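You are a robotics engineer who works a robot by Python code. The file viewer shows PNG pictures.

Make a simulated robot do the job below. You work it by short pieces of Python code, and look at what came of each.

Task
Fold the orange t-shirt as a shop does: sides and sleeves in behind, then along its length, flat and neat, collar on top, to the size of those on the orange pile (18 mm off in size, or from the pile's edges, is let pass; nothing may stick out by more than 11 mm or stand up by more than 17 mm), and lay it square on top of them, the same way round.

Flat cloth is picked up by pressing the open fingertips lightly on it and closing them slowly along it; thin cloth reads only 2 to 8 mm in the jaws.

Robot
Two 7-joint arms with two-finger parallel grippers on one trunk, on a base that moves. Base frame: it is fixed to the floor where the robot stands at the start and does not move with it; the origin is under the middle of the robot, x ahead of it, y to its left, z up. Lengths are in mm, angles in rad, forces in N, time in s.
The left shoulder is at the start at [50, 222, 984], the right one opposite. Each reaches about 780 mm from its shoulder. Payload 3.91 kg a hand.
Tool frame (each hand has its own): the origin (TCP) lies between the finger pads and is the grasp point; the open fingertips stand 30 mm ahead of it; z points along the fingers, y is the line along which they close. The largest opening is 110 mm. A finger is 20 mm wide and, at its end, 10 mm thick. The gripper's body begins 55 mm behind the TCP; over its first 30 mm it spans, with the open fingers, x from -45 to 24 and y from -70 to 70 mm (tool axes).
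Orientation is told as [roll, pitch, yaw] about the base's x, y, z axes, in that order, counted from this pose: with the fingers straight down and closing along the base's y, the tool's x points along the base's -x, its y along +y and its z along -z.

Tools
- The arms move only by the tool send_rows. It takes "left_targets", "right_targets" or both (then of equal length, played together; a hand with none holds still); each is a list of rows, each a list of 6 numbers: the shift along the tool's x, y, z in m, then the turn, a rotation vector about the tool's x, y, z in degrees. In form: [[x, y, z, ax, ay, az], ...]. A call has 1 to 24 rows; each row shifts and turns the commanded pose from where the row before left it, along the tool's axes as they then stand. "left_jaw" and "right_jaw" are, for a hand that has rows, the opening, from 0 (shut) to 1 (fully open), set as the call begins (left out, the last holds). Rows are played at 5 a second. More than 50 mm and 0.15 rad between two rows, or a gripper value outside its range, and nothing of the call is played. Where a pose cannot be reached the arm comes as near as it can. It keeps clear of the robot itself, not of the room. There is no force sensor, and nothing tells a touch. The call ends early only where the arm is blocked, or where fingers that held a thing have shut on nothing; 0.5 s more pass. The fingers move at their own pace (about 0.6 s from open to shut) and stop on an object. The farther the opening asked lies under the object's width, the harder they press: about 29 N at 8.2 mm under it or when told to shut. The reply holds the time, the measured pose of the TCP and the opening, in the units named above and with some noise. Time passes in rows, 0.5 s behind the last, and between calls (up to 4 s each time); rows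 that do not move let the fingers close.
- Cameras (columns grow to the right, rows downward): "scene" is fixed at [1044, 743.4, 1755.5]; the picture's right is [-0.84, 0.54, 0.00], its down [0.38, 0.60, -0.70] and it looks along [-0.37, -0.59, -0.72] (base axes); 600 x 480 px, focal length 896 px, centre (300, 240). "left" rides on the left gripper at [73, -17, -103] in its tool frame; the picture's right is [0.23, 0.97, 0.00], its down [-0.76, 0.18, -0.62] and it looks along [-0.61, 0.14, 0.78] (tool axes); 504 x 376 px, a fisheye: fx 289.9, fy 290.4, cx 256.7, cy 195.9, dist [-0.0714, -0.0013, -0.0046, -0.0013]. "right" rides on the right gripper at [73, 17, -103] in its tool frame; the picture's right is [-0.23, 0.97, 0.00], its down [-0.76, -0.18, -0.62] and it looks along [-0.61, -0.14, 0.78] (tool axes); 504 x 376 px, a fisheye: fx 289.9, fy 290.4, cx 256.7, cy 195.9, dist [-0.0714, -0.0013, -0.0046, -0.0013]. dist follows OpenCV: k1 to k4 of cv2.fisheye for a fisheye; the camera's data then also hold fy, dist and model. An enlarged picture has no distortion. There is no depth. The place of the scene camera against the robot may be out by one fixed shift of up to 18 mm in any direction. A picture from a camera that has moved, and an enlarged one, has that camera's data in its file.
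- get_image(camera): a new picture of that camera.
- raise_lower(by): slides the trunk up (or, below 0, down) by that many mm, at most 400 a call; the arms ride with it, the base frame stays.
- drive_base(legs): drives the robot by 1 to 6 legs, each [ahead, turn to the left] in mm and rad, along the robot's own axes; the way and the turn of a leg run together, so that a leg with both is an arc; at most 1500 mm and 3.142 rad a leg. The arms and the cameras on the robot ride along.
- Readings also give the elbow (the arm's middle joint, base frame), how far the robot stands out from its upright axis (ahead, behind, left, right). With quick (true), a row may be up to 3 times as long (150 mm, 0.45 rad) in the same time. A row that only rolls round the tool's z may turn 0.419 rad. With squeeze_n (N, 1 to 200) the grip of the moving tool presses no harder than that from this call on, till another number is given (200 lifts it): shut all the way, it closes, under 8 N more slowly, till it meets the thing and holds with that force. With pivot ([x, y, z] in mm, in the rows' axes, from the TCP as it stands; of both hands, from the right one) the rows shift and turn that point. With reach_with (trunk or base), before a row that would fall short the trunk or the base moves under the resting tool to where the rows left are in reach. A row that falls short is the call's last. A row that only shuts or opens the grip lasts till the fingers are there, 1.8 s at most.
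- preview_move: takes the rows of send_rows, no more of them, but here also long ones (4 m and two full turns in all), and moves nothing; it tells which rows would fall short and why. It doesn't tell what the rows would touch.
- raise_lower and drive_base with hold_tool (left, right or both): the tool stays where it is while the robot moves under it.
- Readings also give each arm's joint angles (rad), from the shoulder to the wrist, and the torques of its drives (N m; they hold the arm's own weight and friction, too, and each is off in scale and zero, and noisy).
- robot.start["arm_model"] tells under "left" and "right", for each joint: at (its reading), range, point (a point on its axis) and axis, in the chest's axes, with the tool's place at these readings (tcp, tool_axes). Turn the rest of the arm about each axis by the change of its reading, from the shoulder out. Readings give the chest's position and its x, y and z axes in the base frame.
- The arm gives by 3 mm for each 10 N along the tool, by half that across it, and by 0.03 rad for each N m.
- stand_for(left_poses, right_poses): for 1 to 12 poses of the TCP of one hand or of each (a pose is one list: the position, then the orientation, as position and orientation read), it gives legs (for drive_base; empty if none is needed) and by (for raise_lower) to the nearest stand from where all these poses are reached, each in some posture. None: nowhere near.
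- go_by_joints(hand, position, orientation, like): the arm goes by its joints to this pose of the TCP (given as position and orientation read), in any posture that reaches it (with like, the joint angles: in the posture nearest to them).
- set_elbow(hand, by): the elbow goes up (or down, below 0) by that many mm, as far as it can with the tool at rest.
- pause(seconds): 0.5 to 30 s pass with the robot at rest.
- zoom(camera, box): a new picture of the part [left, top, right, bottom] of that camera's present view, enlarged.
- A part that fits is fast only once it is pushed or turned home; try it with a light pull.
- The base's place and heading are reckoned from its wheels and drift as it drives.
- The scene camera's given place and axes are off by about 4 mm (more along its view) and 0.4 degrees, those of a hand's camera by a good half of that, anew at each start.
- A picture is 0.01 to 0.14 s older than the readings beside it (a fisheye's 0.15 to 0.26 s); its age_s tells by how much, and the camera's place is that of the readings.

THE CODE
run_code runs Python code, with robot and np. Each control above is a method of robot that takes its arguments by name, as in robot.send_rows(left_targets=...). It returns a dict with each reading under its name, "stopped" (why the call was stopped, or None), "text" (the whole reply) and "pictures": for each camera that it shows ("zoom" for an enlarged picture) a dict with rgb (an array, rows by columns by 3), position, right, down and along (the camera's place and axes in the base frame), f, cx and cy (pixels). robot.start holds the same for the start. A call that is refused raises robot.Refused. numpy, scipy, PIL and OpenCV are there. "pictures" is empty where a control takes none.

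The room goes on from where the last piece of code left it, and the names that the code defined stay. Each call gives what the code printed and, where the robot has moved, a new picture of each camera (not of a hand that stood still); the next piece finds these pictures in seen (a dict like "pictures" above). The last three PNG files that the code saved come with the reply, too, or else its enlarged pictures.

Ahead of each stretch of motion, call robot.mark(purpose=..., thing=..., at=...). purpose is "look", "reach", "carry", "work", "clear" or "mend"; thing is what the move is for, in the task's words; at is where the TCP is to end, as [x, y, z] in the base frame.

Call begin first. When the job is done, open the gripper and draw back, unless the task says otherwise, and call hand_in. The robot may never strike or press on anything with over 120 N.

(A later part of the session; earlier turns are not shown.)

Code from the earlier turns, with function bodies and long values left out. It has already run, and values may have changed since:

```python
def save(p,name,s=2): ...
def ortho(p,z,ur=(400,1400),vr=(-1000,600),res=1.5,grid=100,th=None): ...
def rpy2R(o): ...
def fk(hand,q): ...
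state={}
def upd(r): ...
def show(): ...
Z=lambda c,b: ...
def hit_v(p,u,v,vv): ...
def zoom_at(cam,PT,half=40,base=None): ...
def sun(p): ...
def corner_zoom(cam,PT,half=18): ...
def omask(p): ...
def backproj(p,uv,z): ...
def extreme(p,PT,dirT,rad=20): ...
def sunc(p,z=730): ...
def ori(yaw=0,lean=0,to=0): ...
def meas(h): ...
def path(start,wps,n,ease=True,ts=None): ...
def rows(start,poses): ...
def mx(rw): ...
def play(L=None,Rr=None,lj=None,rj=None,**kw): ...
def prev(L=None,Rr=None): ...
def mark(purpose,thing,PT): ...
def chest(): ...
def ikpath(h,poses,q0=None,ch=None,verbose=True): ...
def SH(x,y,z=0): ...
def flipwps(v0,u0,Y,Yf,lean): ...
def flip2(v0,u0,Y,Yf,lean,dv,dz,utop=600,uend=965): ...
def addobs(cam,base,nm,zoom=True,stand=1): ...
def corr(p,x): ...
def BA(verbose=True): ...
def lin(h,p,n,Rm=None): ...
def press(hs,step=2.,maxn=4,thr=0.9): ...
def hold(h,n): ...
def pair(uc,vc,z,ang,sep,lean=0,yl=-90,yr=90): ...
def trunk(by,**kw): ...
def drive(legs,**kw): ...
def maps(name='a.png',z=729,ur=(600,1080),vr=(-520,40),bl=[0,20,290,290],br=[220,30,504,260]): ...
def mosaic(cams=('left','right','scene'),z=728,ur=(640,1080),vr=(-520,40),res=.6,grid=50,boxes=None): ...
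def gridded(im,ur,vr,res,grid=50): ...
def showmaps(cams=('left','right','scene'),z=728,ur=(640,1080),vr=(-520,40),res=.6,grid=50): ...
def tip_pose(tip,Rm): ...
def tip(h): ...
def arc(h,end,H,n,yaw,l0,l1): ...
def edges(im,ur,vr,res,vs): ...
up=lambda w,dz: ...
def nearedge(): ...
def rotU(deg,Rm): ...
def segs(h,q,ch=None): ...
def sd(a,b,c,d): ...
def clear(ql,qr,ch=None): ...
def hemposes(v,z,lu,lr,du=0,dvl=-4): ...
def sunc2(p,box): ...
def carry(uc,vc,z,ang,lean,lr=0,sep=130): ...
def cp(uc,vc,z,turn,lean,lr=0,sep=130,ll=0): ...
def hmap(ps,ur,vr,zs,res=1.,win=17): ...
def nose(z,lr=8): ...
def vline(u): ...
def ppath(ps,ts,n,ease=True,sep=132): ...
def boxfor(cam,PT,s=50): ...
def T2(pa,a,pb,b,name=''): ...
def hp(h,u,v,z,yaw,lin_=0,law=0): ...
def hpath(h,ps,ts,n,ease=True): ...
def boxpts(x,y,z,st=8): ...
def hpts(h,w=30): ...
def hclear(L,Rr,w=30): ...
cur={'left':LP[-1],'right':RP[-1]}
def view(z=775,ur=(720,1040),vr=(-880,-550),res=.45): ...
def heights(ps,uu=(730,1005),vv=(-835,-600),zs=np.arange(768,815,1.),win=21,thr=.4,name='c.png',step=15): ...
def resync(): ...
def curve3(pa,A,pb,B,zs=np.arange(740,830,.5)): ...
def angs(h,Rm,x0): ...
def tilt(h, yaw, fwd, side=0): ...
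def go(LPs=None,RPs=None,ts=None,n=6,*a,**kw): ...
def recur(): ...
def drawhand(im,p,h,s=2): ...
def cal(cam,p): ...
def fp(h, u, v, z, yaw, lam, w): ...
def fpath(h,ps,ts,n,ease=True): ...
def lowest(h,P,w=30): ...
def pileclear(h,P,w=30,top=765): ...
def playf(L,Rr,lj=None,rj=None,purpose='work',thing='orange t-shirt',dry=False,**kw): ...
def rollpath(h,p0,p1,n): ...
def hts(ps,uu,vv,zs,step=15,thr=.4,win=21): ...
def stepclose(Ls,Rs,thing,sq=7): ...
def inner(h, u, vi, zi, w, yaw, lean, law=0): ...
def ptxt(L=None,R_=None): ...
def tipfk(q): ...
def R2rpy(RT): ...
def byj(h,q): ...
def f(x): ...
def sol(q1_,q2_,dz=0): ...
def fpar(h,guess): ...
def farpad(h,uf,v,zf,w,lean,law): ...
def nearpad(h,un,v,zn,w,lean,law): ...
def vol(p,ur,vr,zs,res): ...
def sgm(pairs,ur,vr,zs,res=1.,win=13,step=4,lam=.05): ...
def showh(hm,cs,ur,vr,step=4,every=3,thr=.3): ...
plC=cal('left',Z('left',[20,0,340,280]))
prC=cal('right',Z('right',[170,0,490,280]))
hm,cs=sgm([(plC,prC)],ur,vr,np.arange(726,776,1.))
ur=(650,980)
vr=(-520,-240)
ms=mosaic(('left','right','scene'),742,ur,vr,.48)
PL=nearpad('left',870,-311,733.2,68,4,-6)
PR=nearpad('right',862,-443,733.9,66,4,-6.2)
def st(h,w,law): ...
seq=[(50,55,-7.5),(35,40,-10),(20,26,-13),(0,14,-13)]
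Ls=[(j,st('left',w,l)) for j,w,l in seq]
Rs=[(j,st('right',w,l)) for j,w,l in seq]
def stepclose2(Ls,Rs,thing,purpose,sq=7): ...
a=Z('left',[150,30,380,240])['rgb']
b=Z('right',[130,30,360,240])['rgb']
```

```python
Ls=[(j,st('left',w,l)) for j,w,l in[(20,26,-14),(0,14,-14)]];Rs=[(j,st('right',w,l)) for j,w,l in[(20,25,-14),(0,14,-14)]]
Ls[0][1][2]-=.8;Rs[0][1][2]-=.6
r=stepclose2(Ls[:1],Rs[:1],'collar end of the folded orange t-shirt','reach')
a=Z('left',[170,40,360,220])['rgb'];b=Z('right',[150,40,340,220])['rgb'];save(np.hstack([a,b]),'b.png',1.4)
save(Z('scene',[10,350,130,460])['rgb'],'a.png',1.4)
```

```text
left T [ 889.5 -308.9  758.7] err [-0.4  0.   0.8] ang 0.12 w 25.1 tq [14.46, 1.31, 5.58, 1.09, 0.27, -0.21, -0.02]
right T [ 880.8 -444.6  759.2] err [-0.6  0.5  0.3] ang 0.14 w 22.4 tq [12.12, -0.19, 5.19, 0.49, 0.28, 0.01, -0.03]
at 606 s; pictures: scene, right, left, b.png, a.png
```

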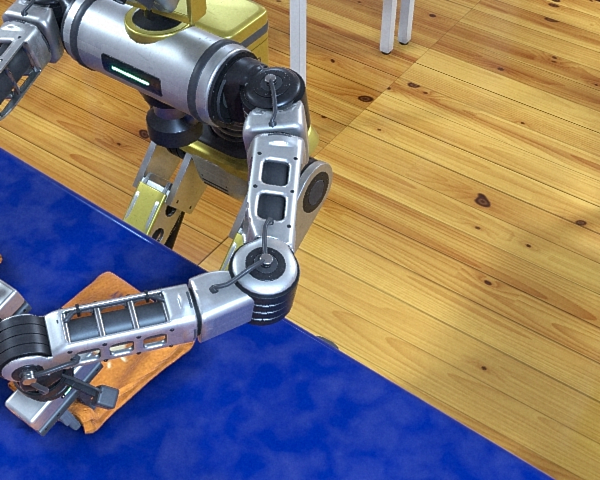

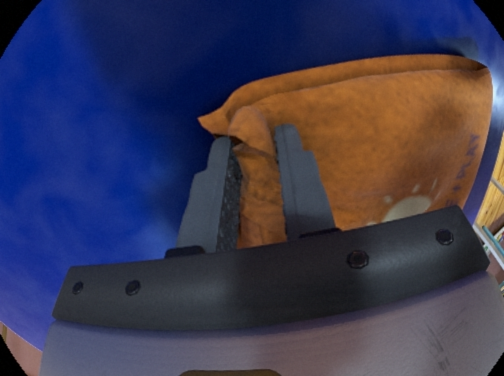

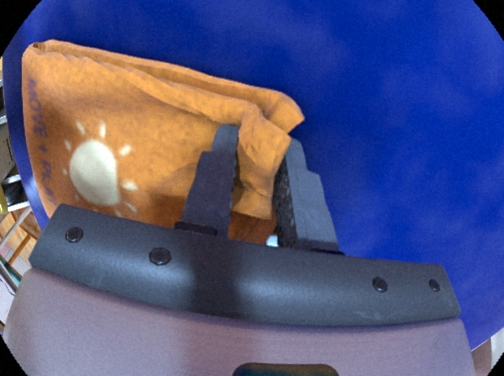

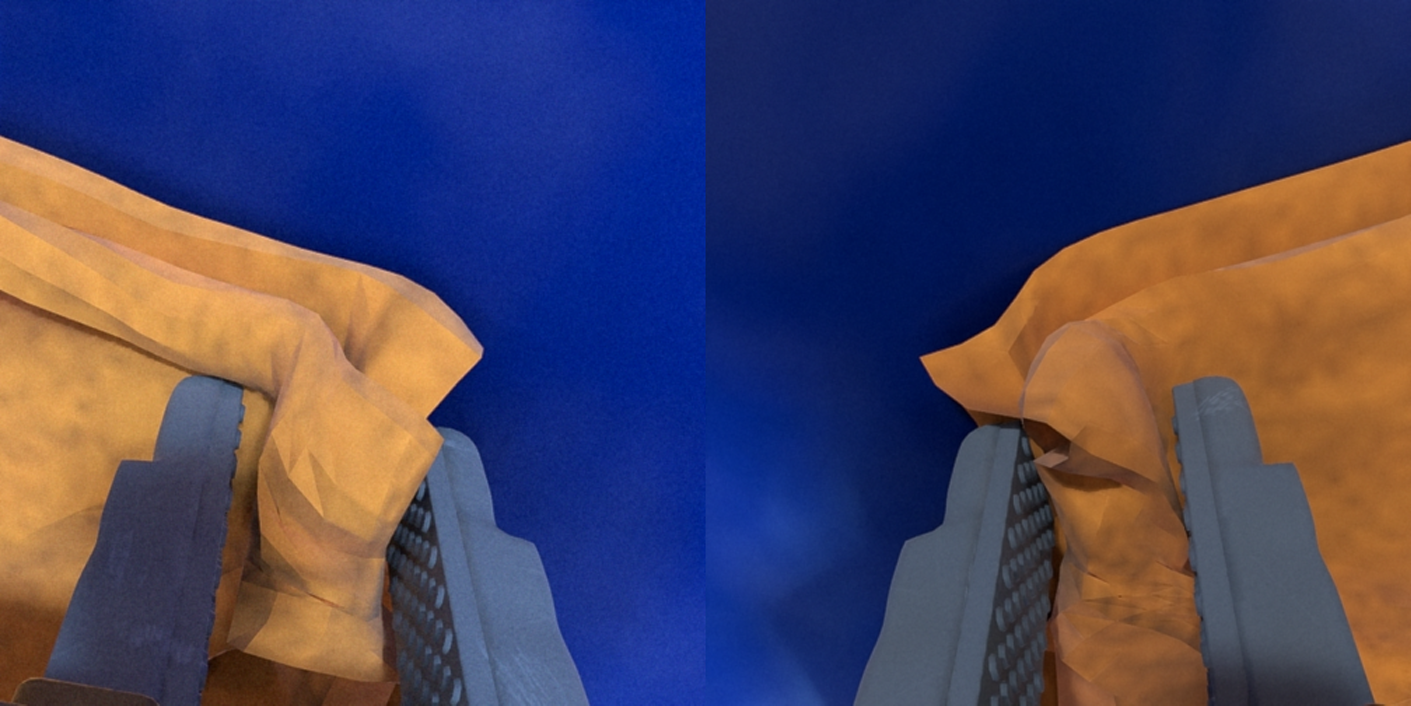

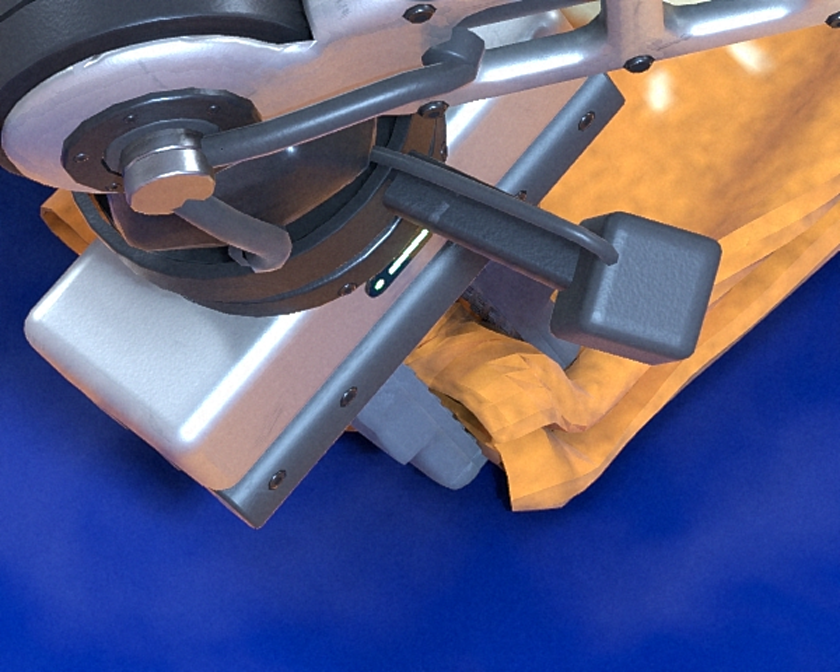

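```python
r=stepclose2(Ls[1:],Rs[1:],'collar end of the folded orange t-shirt','reach',sq=12)
r=play(hold('left',1),hold('right',1),0,0,squeeze_n=18)
print(cur)
r=go([[866,-311,780,-90,5,-10]],[[858,-443,781,90,5,-10]],n=5,purpose='carry',thing='folded orange t-shirt')
a=Z('left',[150,30,380,240])['rgb'];b=Z('right',[130,30,360,240])['rgb'];save(np.hstack([a,b]),'b.png',1.4)
save(Z('scene',[0,320,150,460])['rgb'],'a.png',1.4)
```

```text
left T [ 883.7 -309.3  761.5] err [-0.4 -0.4  1.4] ang 0.07 w 10.6 tq [13.11, 1.06, 4.87, 1.14, 0.13, -0.08, 0.04]
right T [ 875.3 -444.6  760.9] err [-0.7  0.5  0.1] ang 0.11 w 9.6 tq [12.42, -0.18, 5.28, 0.54, 0.23, -0.17, 0.01]
left T [ 883.4 -309.   761.9] err [-0.6 -0.1  1.8] ang 0.15 w 8.2 tq [13.02, 1.57, 5.13, 1.13, 0.04, -0.1, 0.07]
right T [ 875.3 -445.4  762.1] err [-0.7 -0.4  1.3] ang 0.26 w 6.3 tq [12.02, -0.46, 4.73, 0.22, 0.0, -0.15, -0.05]
{'left': [876.792070083932, -311, 731.1065467308023, -90, 4, -14], 'right': [868.792070083932, -443, 731.8065467308023, 90, 4, -14]}
left max step (np.float64(13.5), np.float64(0.019)) right max step (np.float64(13.6), np.float64(0.019)) hand clearance 53
every row is in reach
left T [ 870.8 -307.9  810. ] err [-0.4  0.5  0.6] ang 0.34 w 7.9 tq [13.81, 1.12, 5.76, 0.8, 0.27, -0.17, 0.03]
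right T [ 862.6 -445.3  810.5] err [-0.6  0.3  0.1] ang 0.23 w 6.3 tq [13.16, 0.28, 7.18, 0.28, 0.36, -0.17, -0.03]
at 610 s; pictures: scene, right, left, b.png, a.png
```

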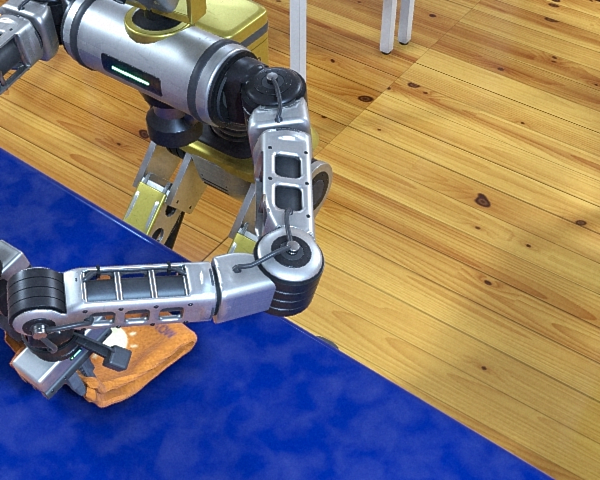

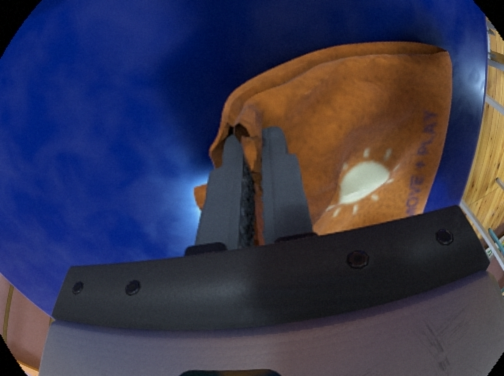

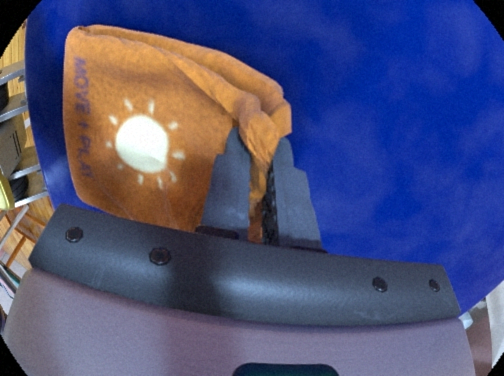

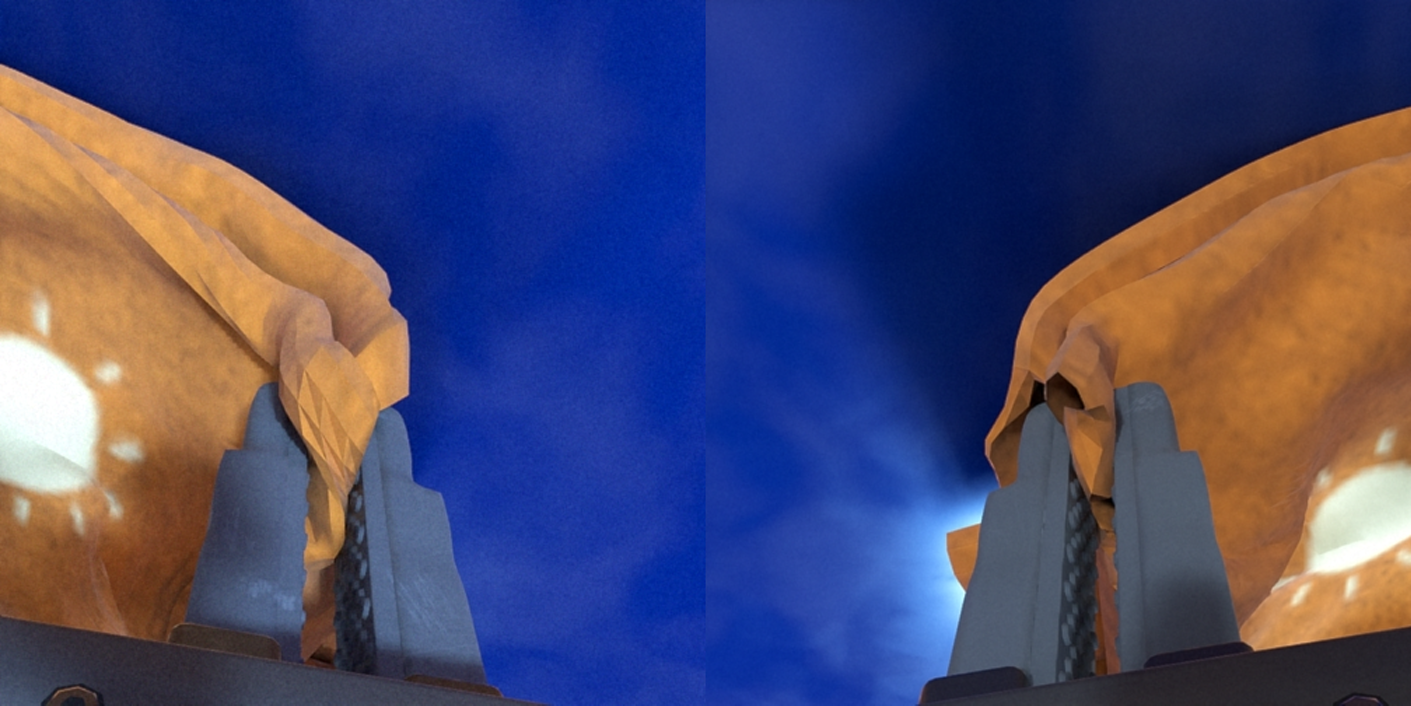

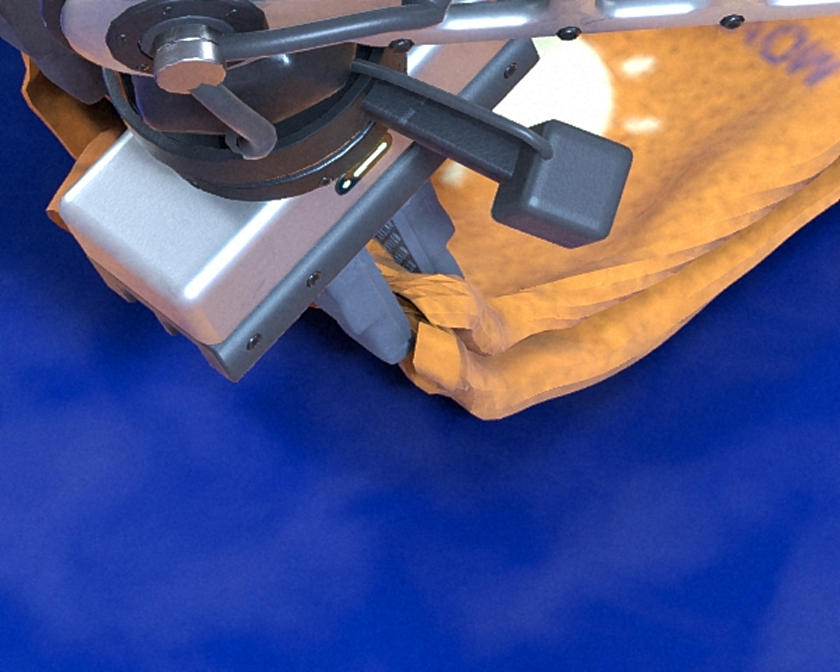

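```python
pb=Z('right',[175,80,295,230]);save(pb['rgb'],'b.png',1.8)
ps=Z('scene',[0,325,70,395]);save(ps['rgb'],'a.png',1.4)
pc=Z('left',[230,80,350,250]);save(pc['rgb'],'c.png',1.6)
pr=cal('right',robot.get_image(camera='right')['pictures']['right']);pS=cal('scene',robot.get_image(camera='scene')['pictures']['scene'])
for z in(726,740,755,770): print(z,np.round(backproj(pr,[[194,186],[209,155]],z)),np.round(backproj(pS,[[8,362],[5,343]],z)))
```

```text
726 [[ 910. -391.  726.]
 [ 890. -413.  726.]] [[ 885. -460.  726.]
 [ 865. -490.  726.]]
740 [[ 907. -401.  740.]
 [ 888. -422.  740.]] [[ 889. -450.  740.]
 [ 870. -479.  740.]]
755 [[ 903. -412.  755.]
 [ 886. -431.  755.]] [[ 895. -438.  755.]
 [ 876. -467.  755.]]
770 [[ 899. -423.  770.]
 [ 884. -440.  770.]] [[ 900. -426.  770.]
 [ 881. -455.  770.]]
at 610 s; pictures: b.png, a.png, c.png
```

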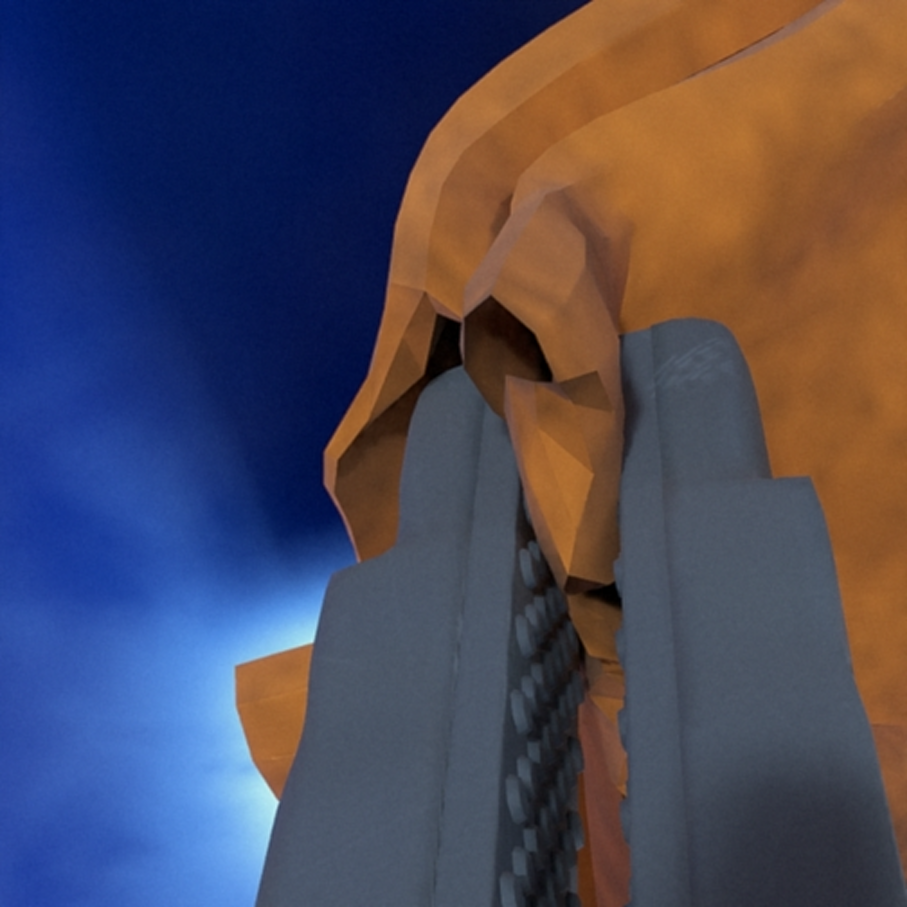

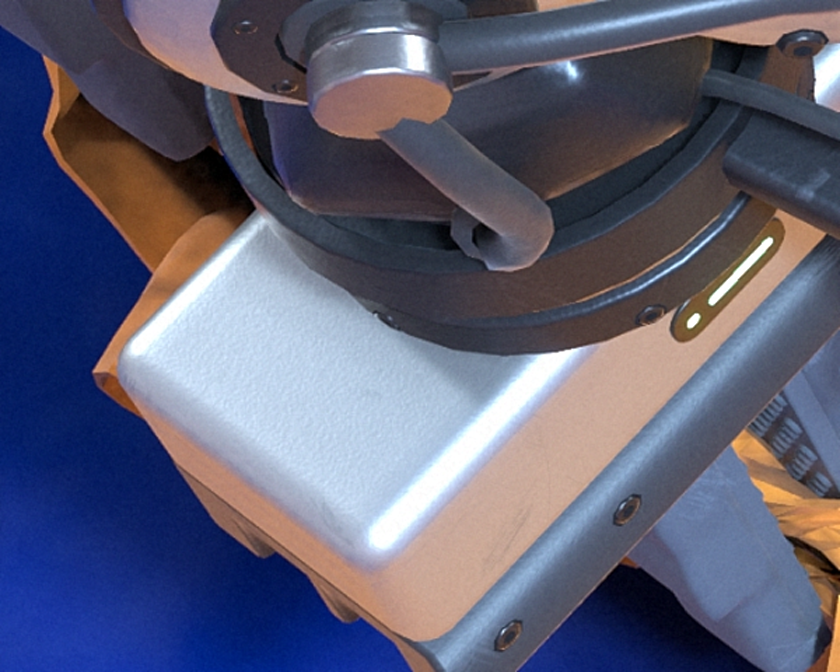

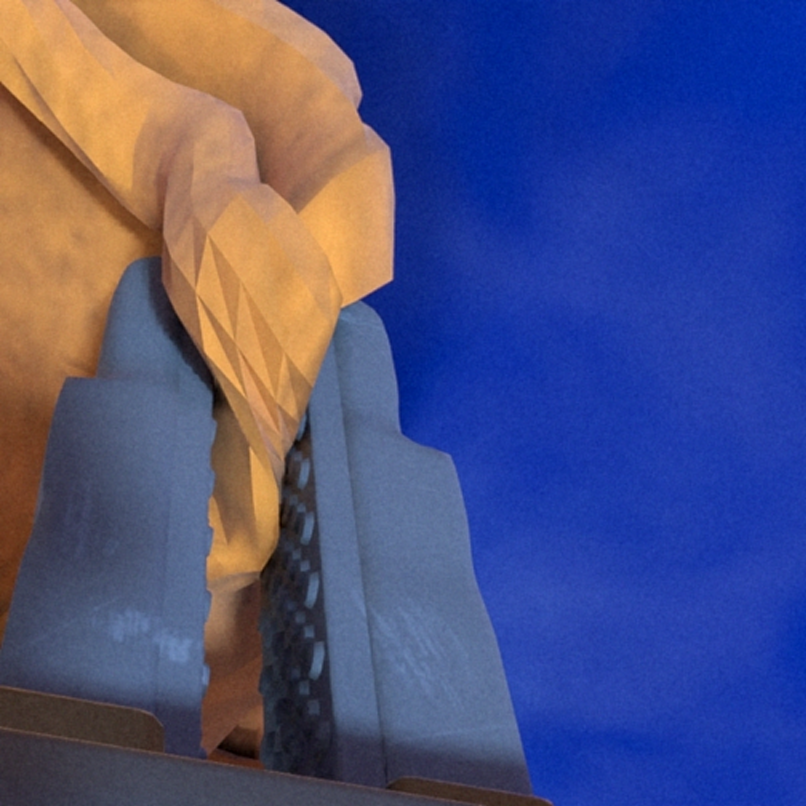

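```python
r=go([[862,-311,788,-90,5,18]],[[854,-443,789,90,5,18]],n=5,purpose='look',thing='hem under the folded orange t-shirt')
ps=Z('scene',[0,310,125,425]);save(ps['rgb'],'a.png',1.9)
a=Z('left',[210,70,370,250])['rgb'];b=Z('right',[140,70,300,250])['rgb'];save(np.hstack([a,b]),'b.png',1.4)
```

```text
left max step (np.float64(5.3), np.float64(0.13)) right max step (np.float64(5.3), np.float64(0.13)) hand clearance 56
every row is in reach
left T [ 852.4 -308.3  816.3] err [-0.4  0.1 -0.1] ang 0.19 w 7.9 tq [11.57, 0.51, 6.6, 0.56, -0.06, 0.17, 0.04]
right T [ 844.2 -445.2  817.6] err [-0.6  0.5  0.2] ang 0.19 w 5.9 tq [11.66, 0.78, 8.86, -0.66, -0.37, -0.04, -0.11]
at 611 s; pictures: scene, right, left, a.png, b.png
```

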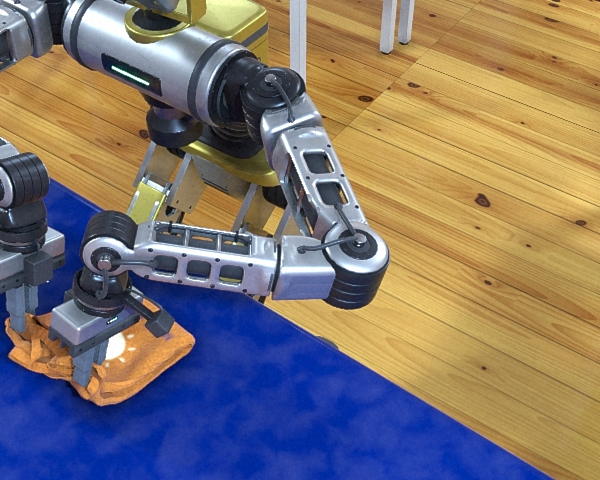

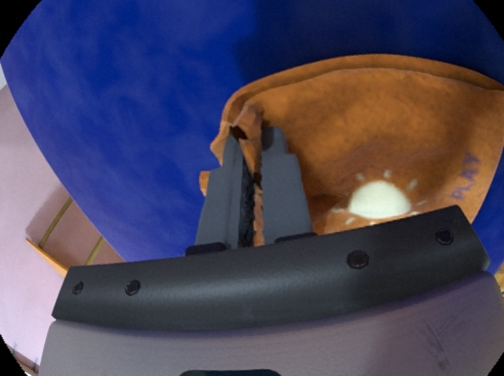

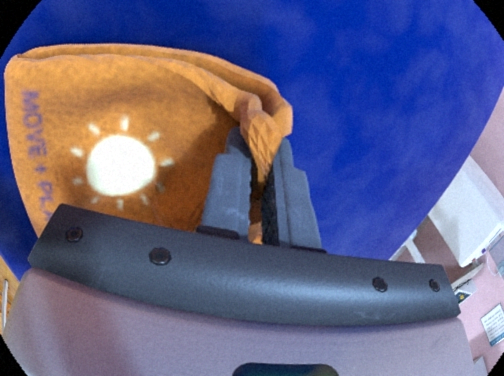

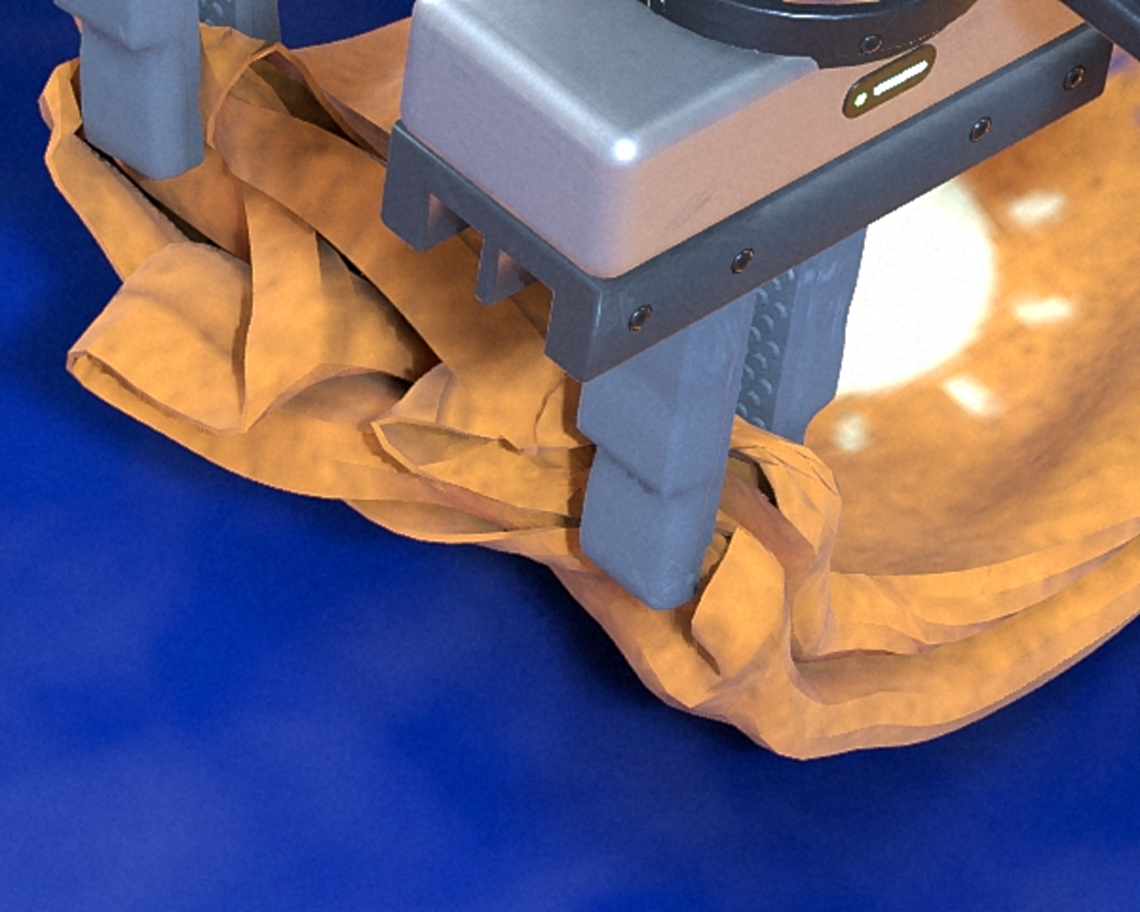

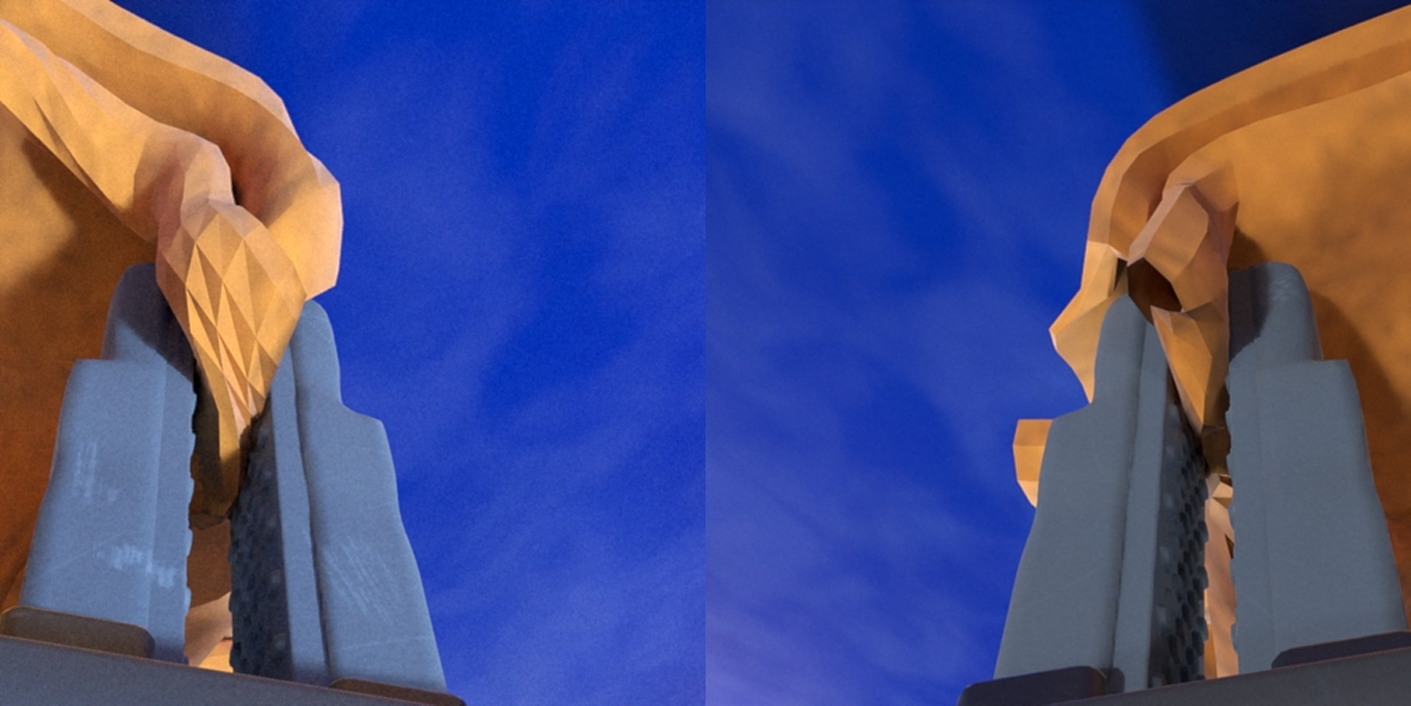

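```python
r=go([[876,-311,737,-90,8,10]],[[868,-443,737,90,4,-5]],n=6,purpose='mend',thing='right corner of the folded orange t-shirt')
r=go(None,[nearpad('right',864,-443,739,64,4,-5),nearpad('right',864,-442,748,64,4,-5),nearpad('right',860,-425,772,64,4,-7)],ts=[0,2,3,5.5],n=8,rj=64,squeeze_n=12,purpose='mend',thing='right corner of the folded orange t-shirt',ease=False)
ps=Z('scene',[0,310,135,445]);save(ps['rgb'],'a.png',1.7)
b=Z('right',[130,30,380,260])['rgb'];save(b,'b.png',1.6)
ur=(780,960);vr=(-500,-260)
ms=mosaic(('right','scene'),733,ur,vr,.35);save(np.hstack([gridded(m,ur,vr,.35,25) for m in ms]),'c.png',1)
```

```text
left max step (np.float64(11.6), np.float64(0.032)) right max step (np.float64(12.4), np.float64(0.087)) hand clearance 57
every row is in reach
left T [ 870.8 -307.1  768.3] err [-0.  -0.3  2. ] ang 0.36 w 7.9 tq [9.7, 1.51, 5.4, 0.84, 0.11, 0.02, 0.0]
right T [ 869.9 -444.7  766.9] err [-0.7  0.4  0.1] ang 0.17 w 5.9 tq [12.35, -0.68, 6.74, 0.71, 0.08, -0.16, 0.01]
right max step (np.float64(14.5), np.float64(0.015)) hand clearance 44
every row is in reach
right T [ 893.9 -426.7  797.8] err [-1.6  0.4 -0. ] ang 0.19 w 63.7 tq [13.35, -0.15, 5.09, 0.02, 0.01, -0.05, -0.03]
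at 615 s; pictures: scene, right, left, a.png, b.png, c.png
```

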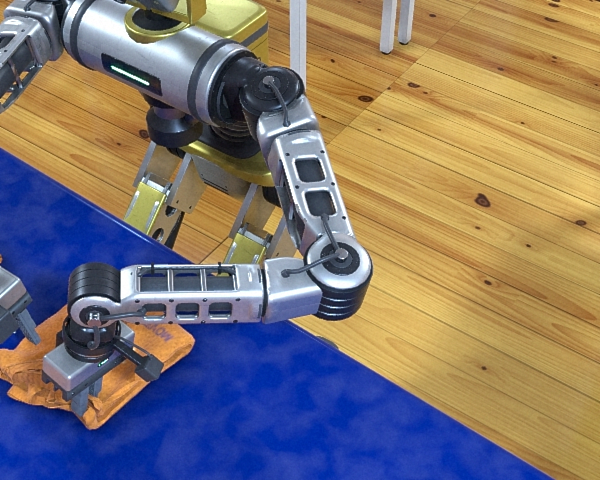

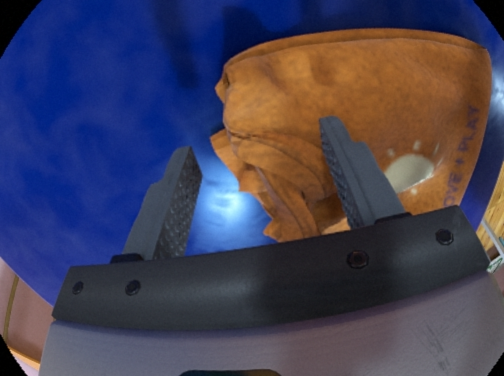

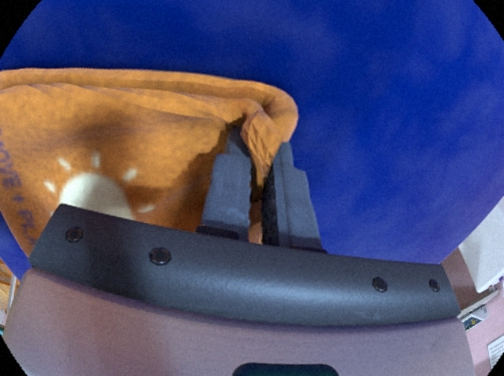

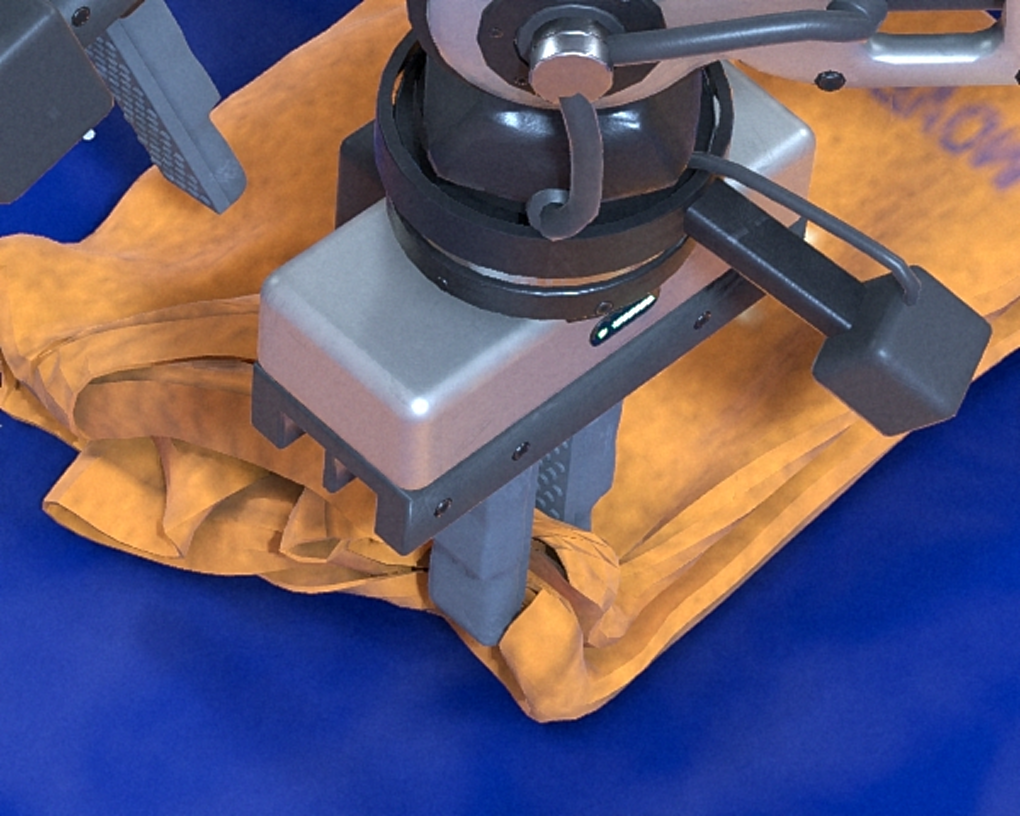

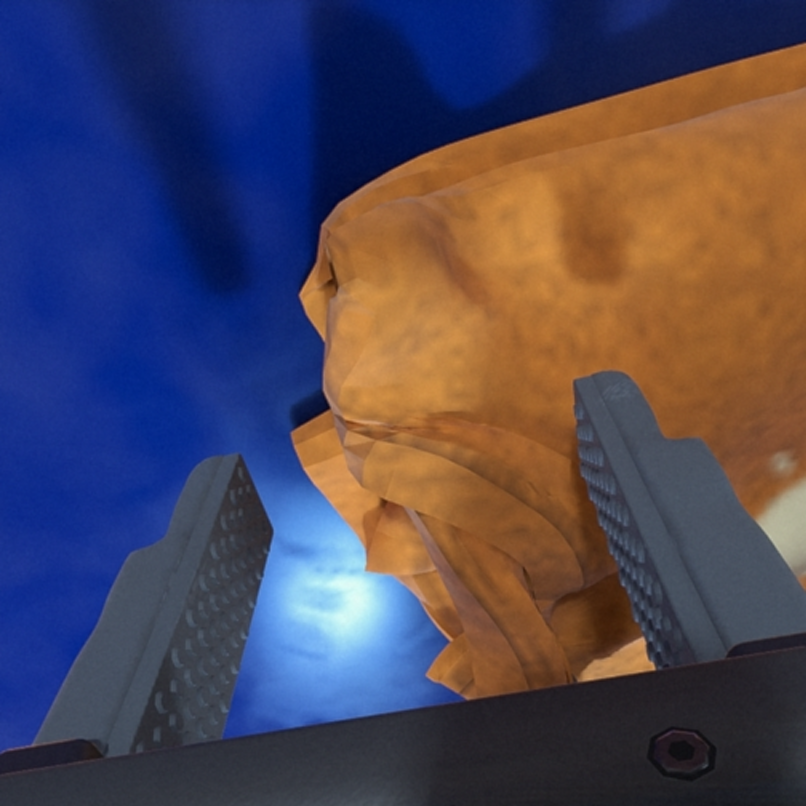

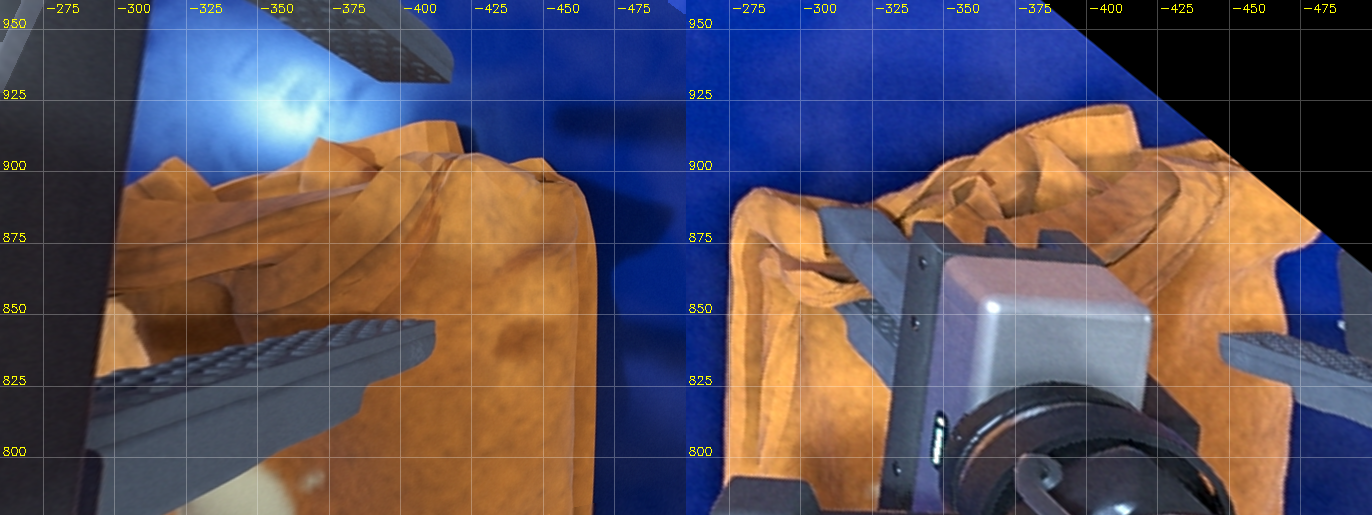

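```python
def sr(w,law,zn=733.2): return nearpad('right',856,-420,zn,w,6,law)
r=go(None,[sr(70,-6.6)],n=5,rj=70,purpose='mend',thing='right corner of the folded orange t-shirt')
Rs=[(54,sr(58,-8)),(39,sr(43,-10.8)),(24,sr(28,-14,732.6))]
r=stepclose([None]*3,Rs,'right corner of the folded orange t-shirt',sq=7)
ps=Z('scene',[0,310,135,445]);save(ps['rgb'],'a.png',1.7)
b=Z('right',[150,40,340,220])['rgb'];save(b,'b.png',1.4)
```

```text
right max step (np.float64(10.4), np.float64(0.009)) hand clearance 40
every row is in reach
right T [ 893.4 -423.4  759.7] err [-0.8 -0.3  0.9] ang 0.25 w 70.0 tq [12.3, -1.21, 4.52, 0.24, 0.11, -0.01, -0.07]
right T [ 887.5 -423.1  759.6] err [-1.4  0.1  0.9] ang 0.23 w 58.1 tq [11.92, 0.43, 4.94, 0.53, -0.06, 0.22, 0.03]
right T [ 881.4 -423.   759.4] err [-1.3  0.2  0.9] ang 0.33 w 43.6 tq [11.93, -0.97, 4.95, -0.11, 0.07, -0.01, -0.06]
right T [ 875.3 -423.2  759.3] err [-1.5 -0.   1.1] ang 0.2 w 27.7 tq [11.31, -1.03, 3.98, 0.05, -0.02, -0.08, -0.03]
at 619 s; pictures: scene, right, a.png, b.png
```

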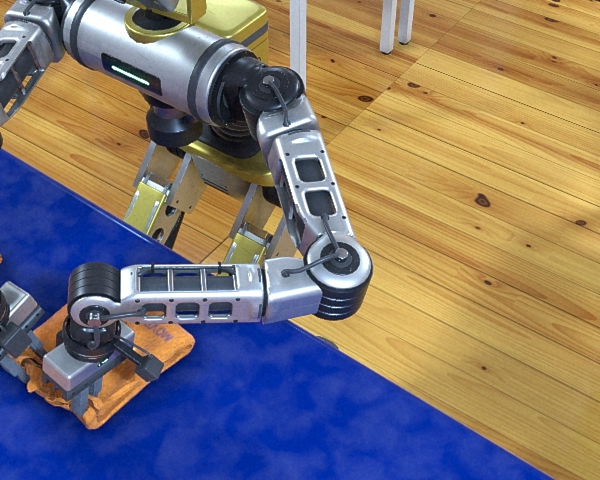

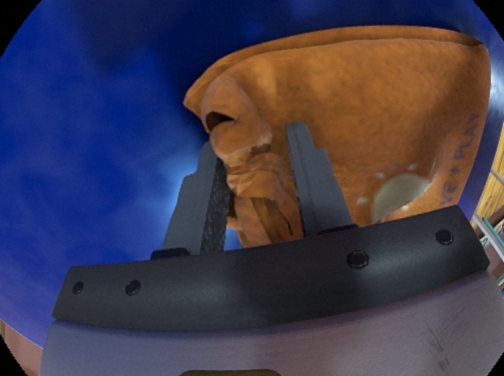

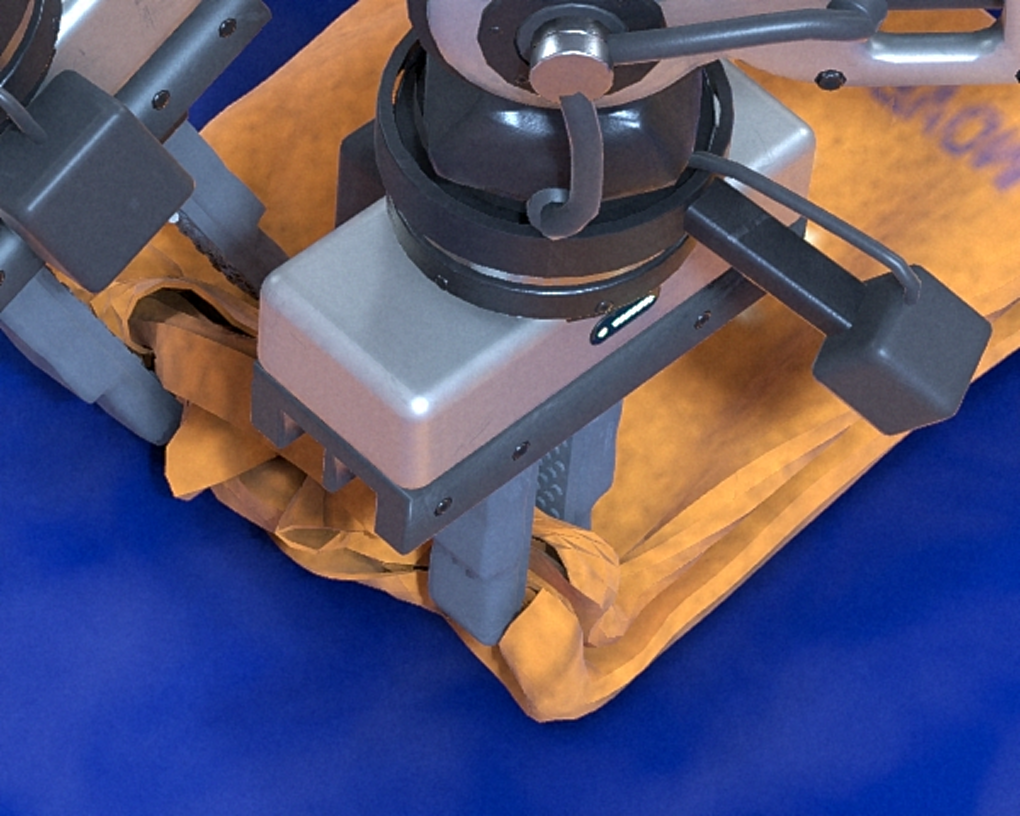

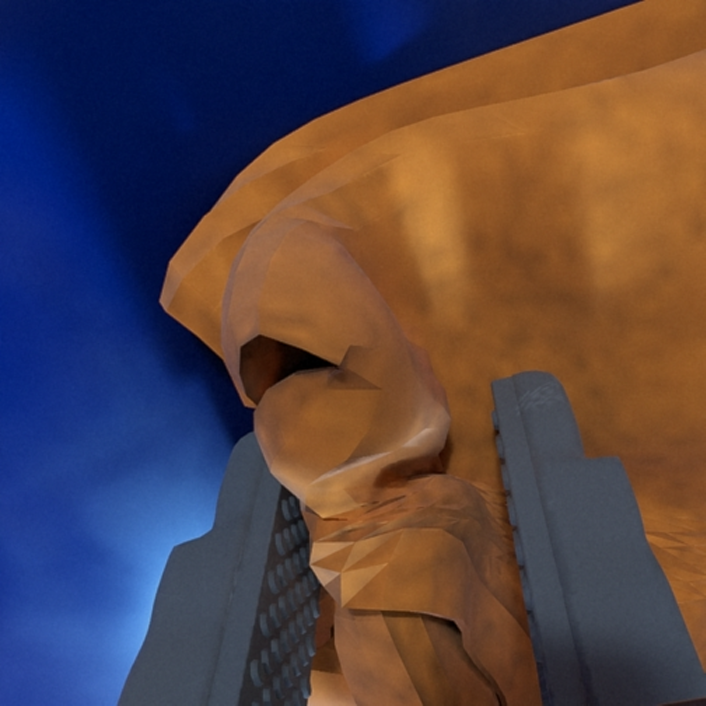

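```python
r=stepclose([None],[(0,sr(14,-14,732.8))],'right corner of the folded orange t-shirt',sq=12)
r=play(None,hold('right',1),None,0,squeeze_n=18)
r=go([[860,-311,790,-90,8,12]],[[849,-420,790,90,8,8]],n=6,purpose='carry',thing='folded orange t-shirt')
ps=Z('scene',[0,305,130,425]);save(ps['rgb'],'a.png',1.8)
a=Z('left',[190,50,370,250])['rgb'];b=Z('right',[140,50,320,250])['rgb'];save(np.hstack([a,b]),'b.png',1.4)
```

```text
right T [ 869.5 -423.1  761.5] err [-0.5 -0.   1.4] ang 0.25 w 16.5 tq [11.78, -0.39, 4.37, 0.55, 0.29, -0.25, 0.01]
right T [ 868.8 -422.9  762.6] err [-1.2  0.2  2.5] ang 0.25 w 13.2 tq [10.72, 0.08, 4.15, 0.34, -0.24, -0.07, -0.07]
left max step (np.float64(12.0), np.float64(0.008)) right max step (np.float64(14.1), np.float64(0.084)) hand clearance 41
every row is in reach
left T [ 853.3 -306.9  819.9] err [-0.5 -0.   0.8] ang 0.23 w 7.9 tq [11.42, 1.17, 6.11, 0.12, -0.03, 0.16, 0.01]
right T [ 844.3 -424.4  819.2] err [-0.6 -0.2 -0.2] ang 0.25 w 11.2 tq [11.99, -0.36, 8.4, -0.77, -0.12, -0.03, -0.07]
at 623 s; pictures: scene, right, left, a.png, b.png
```

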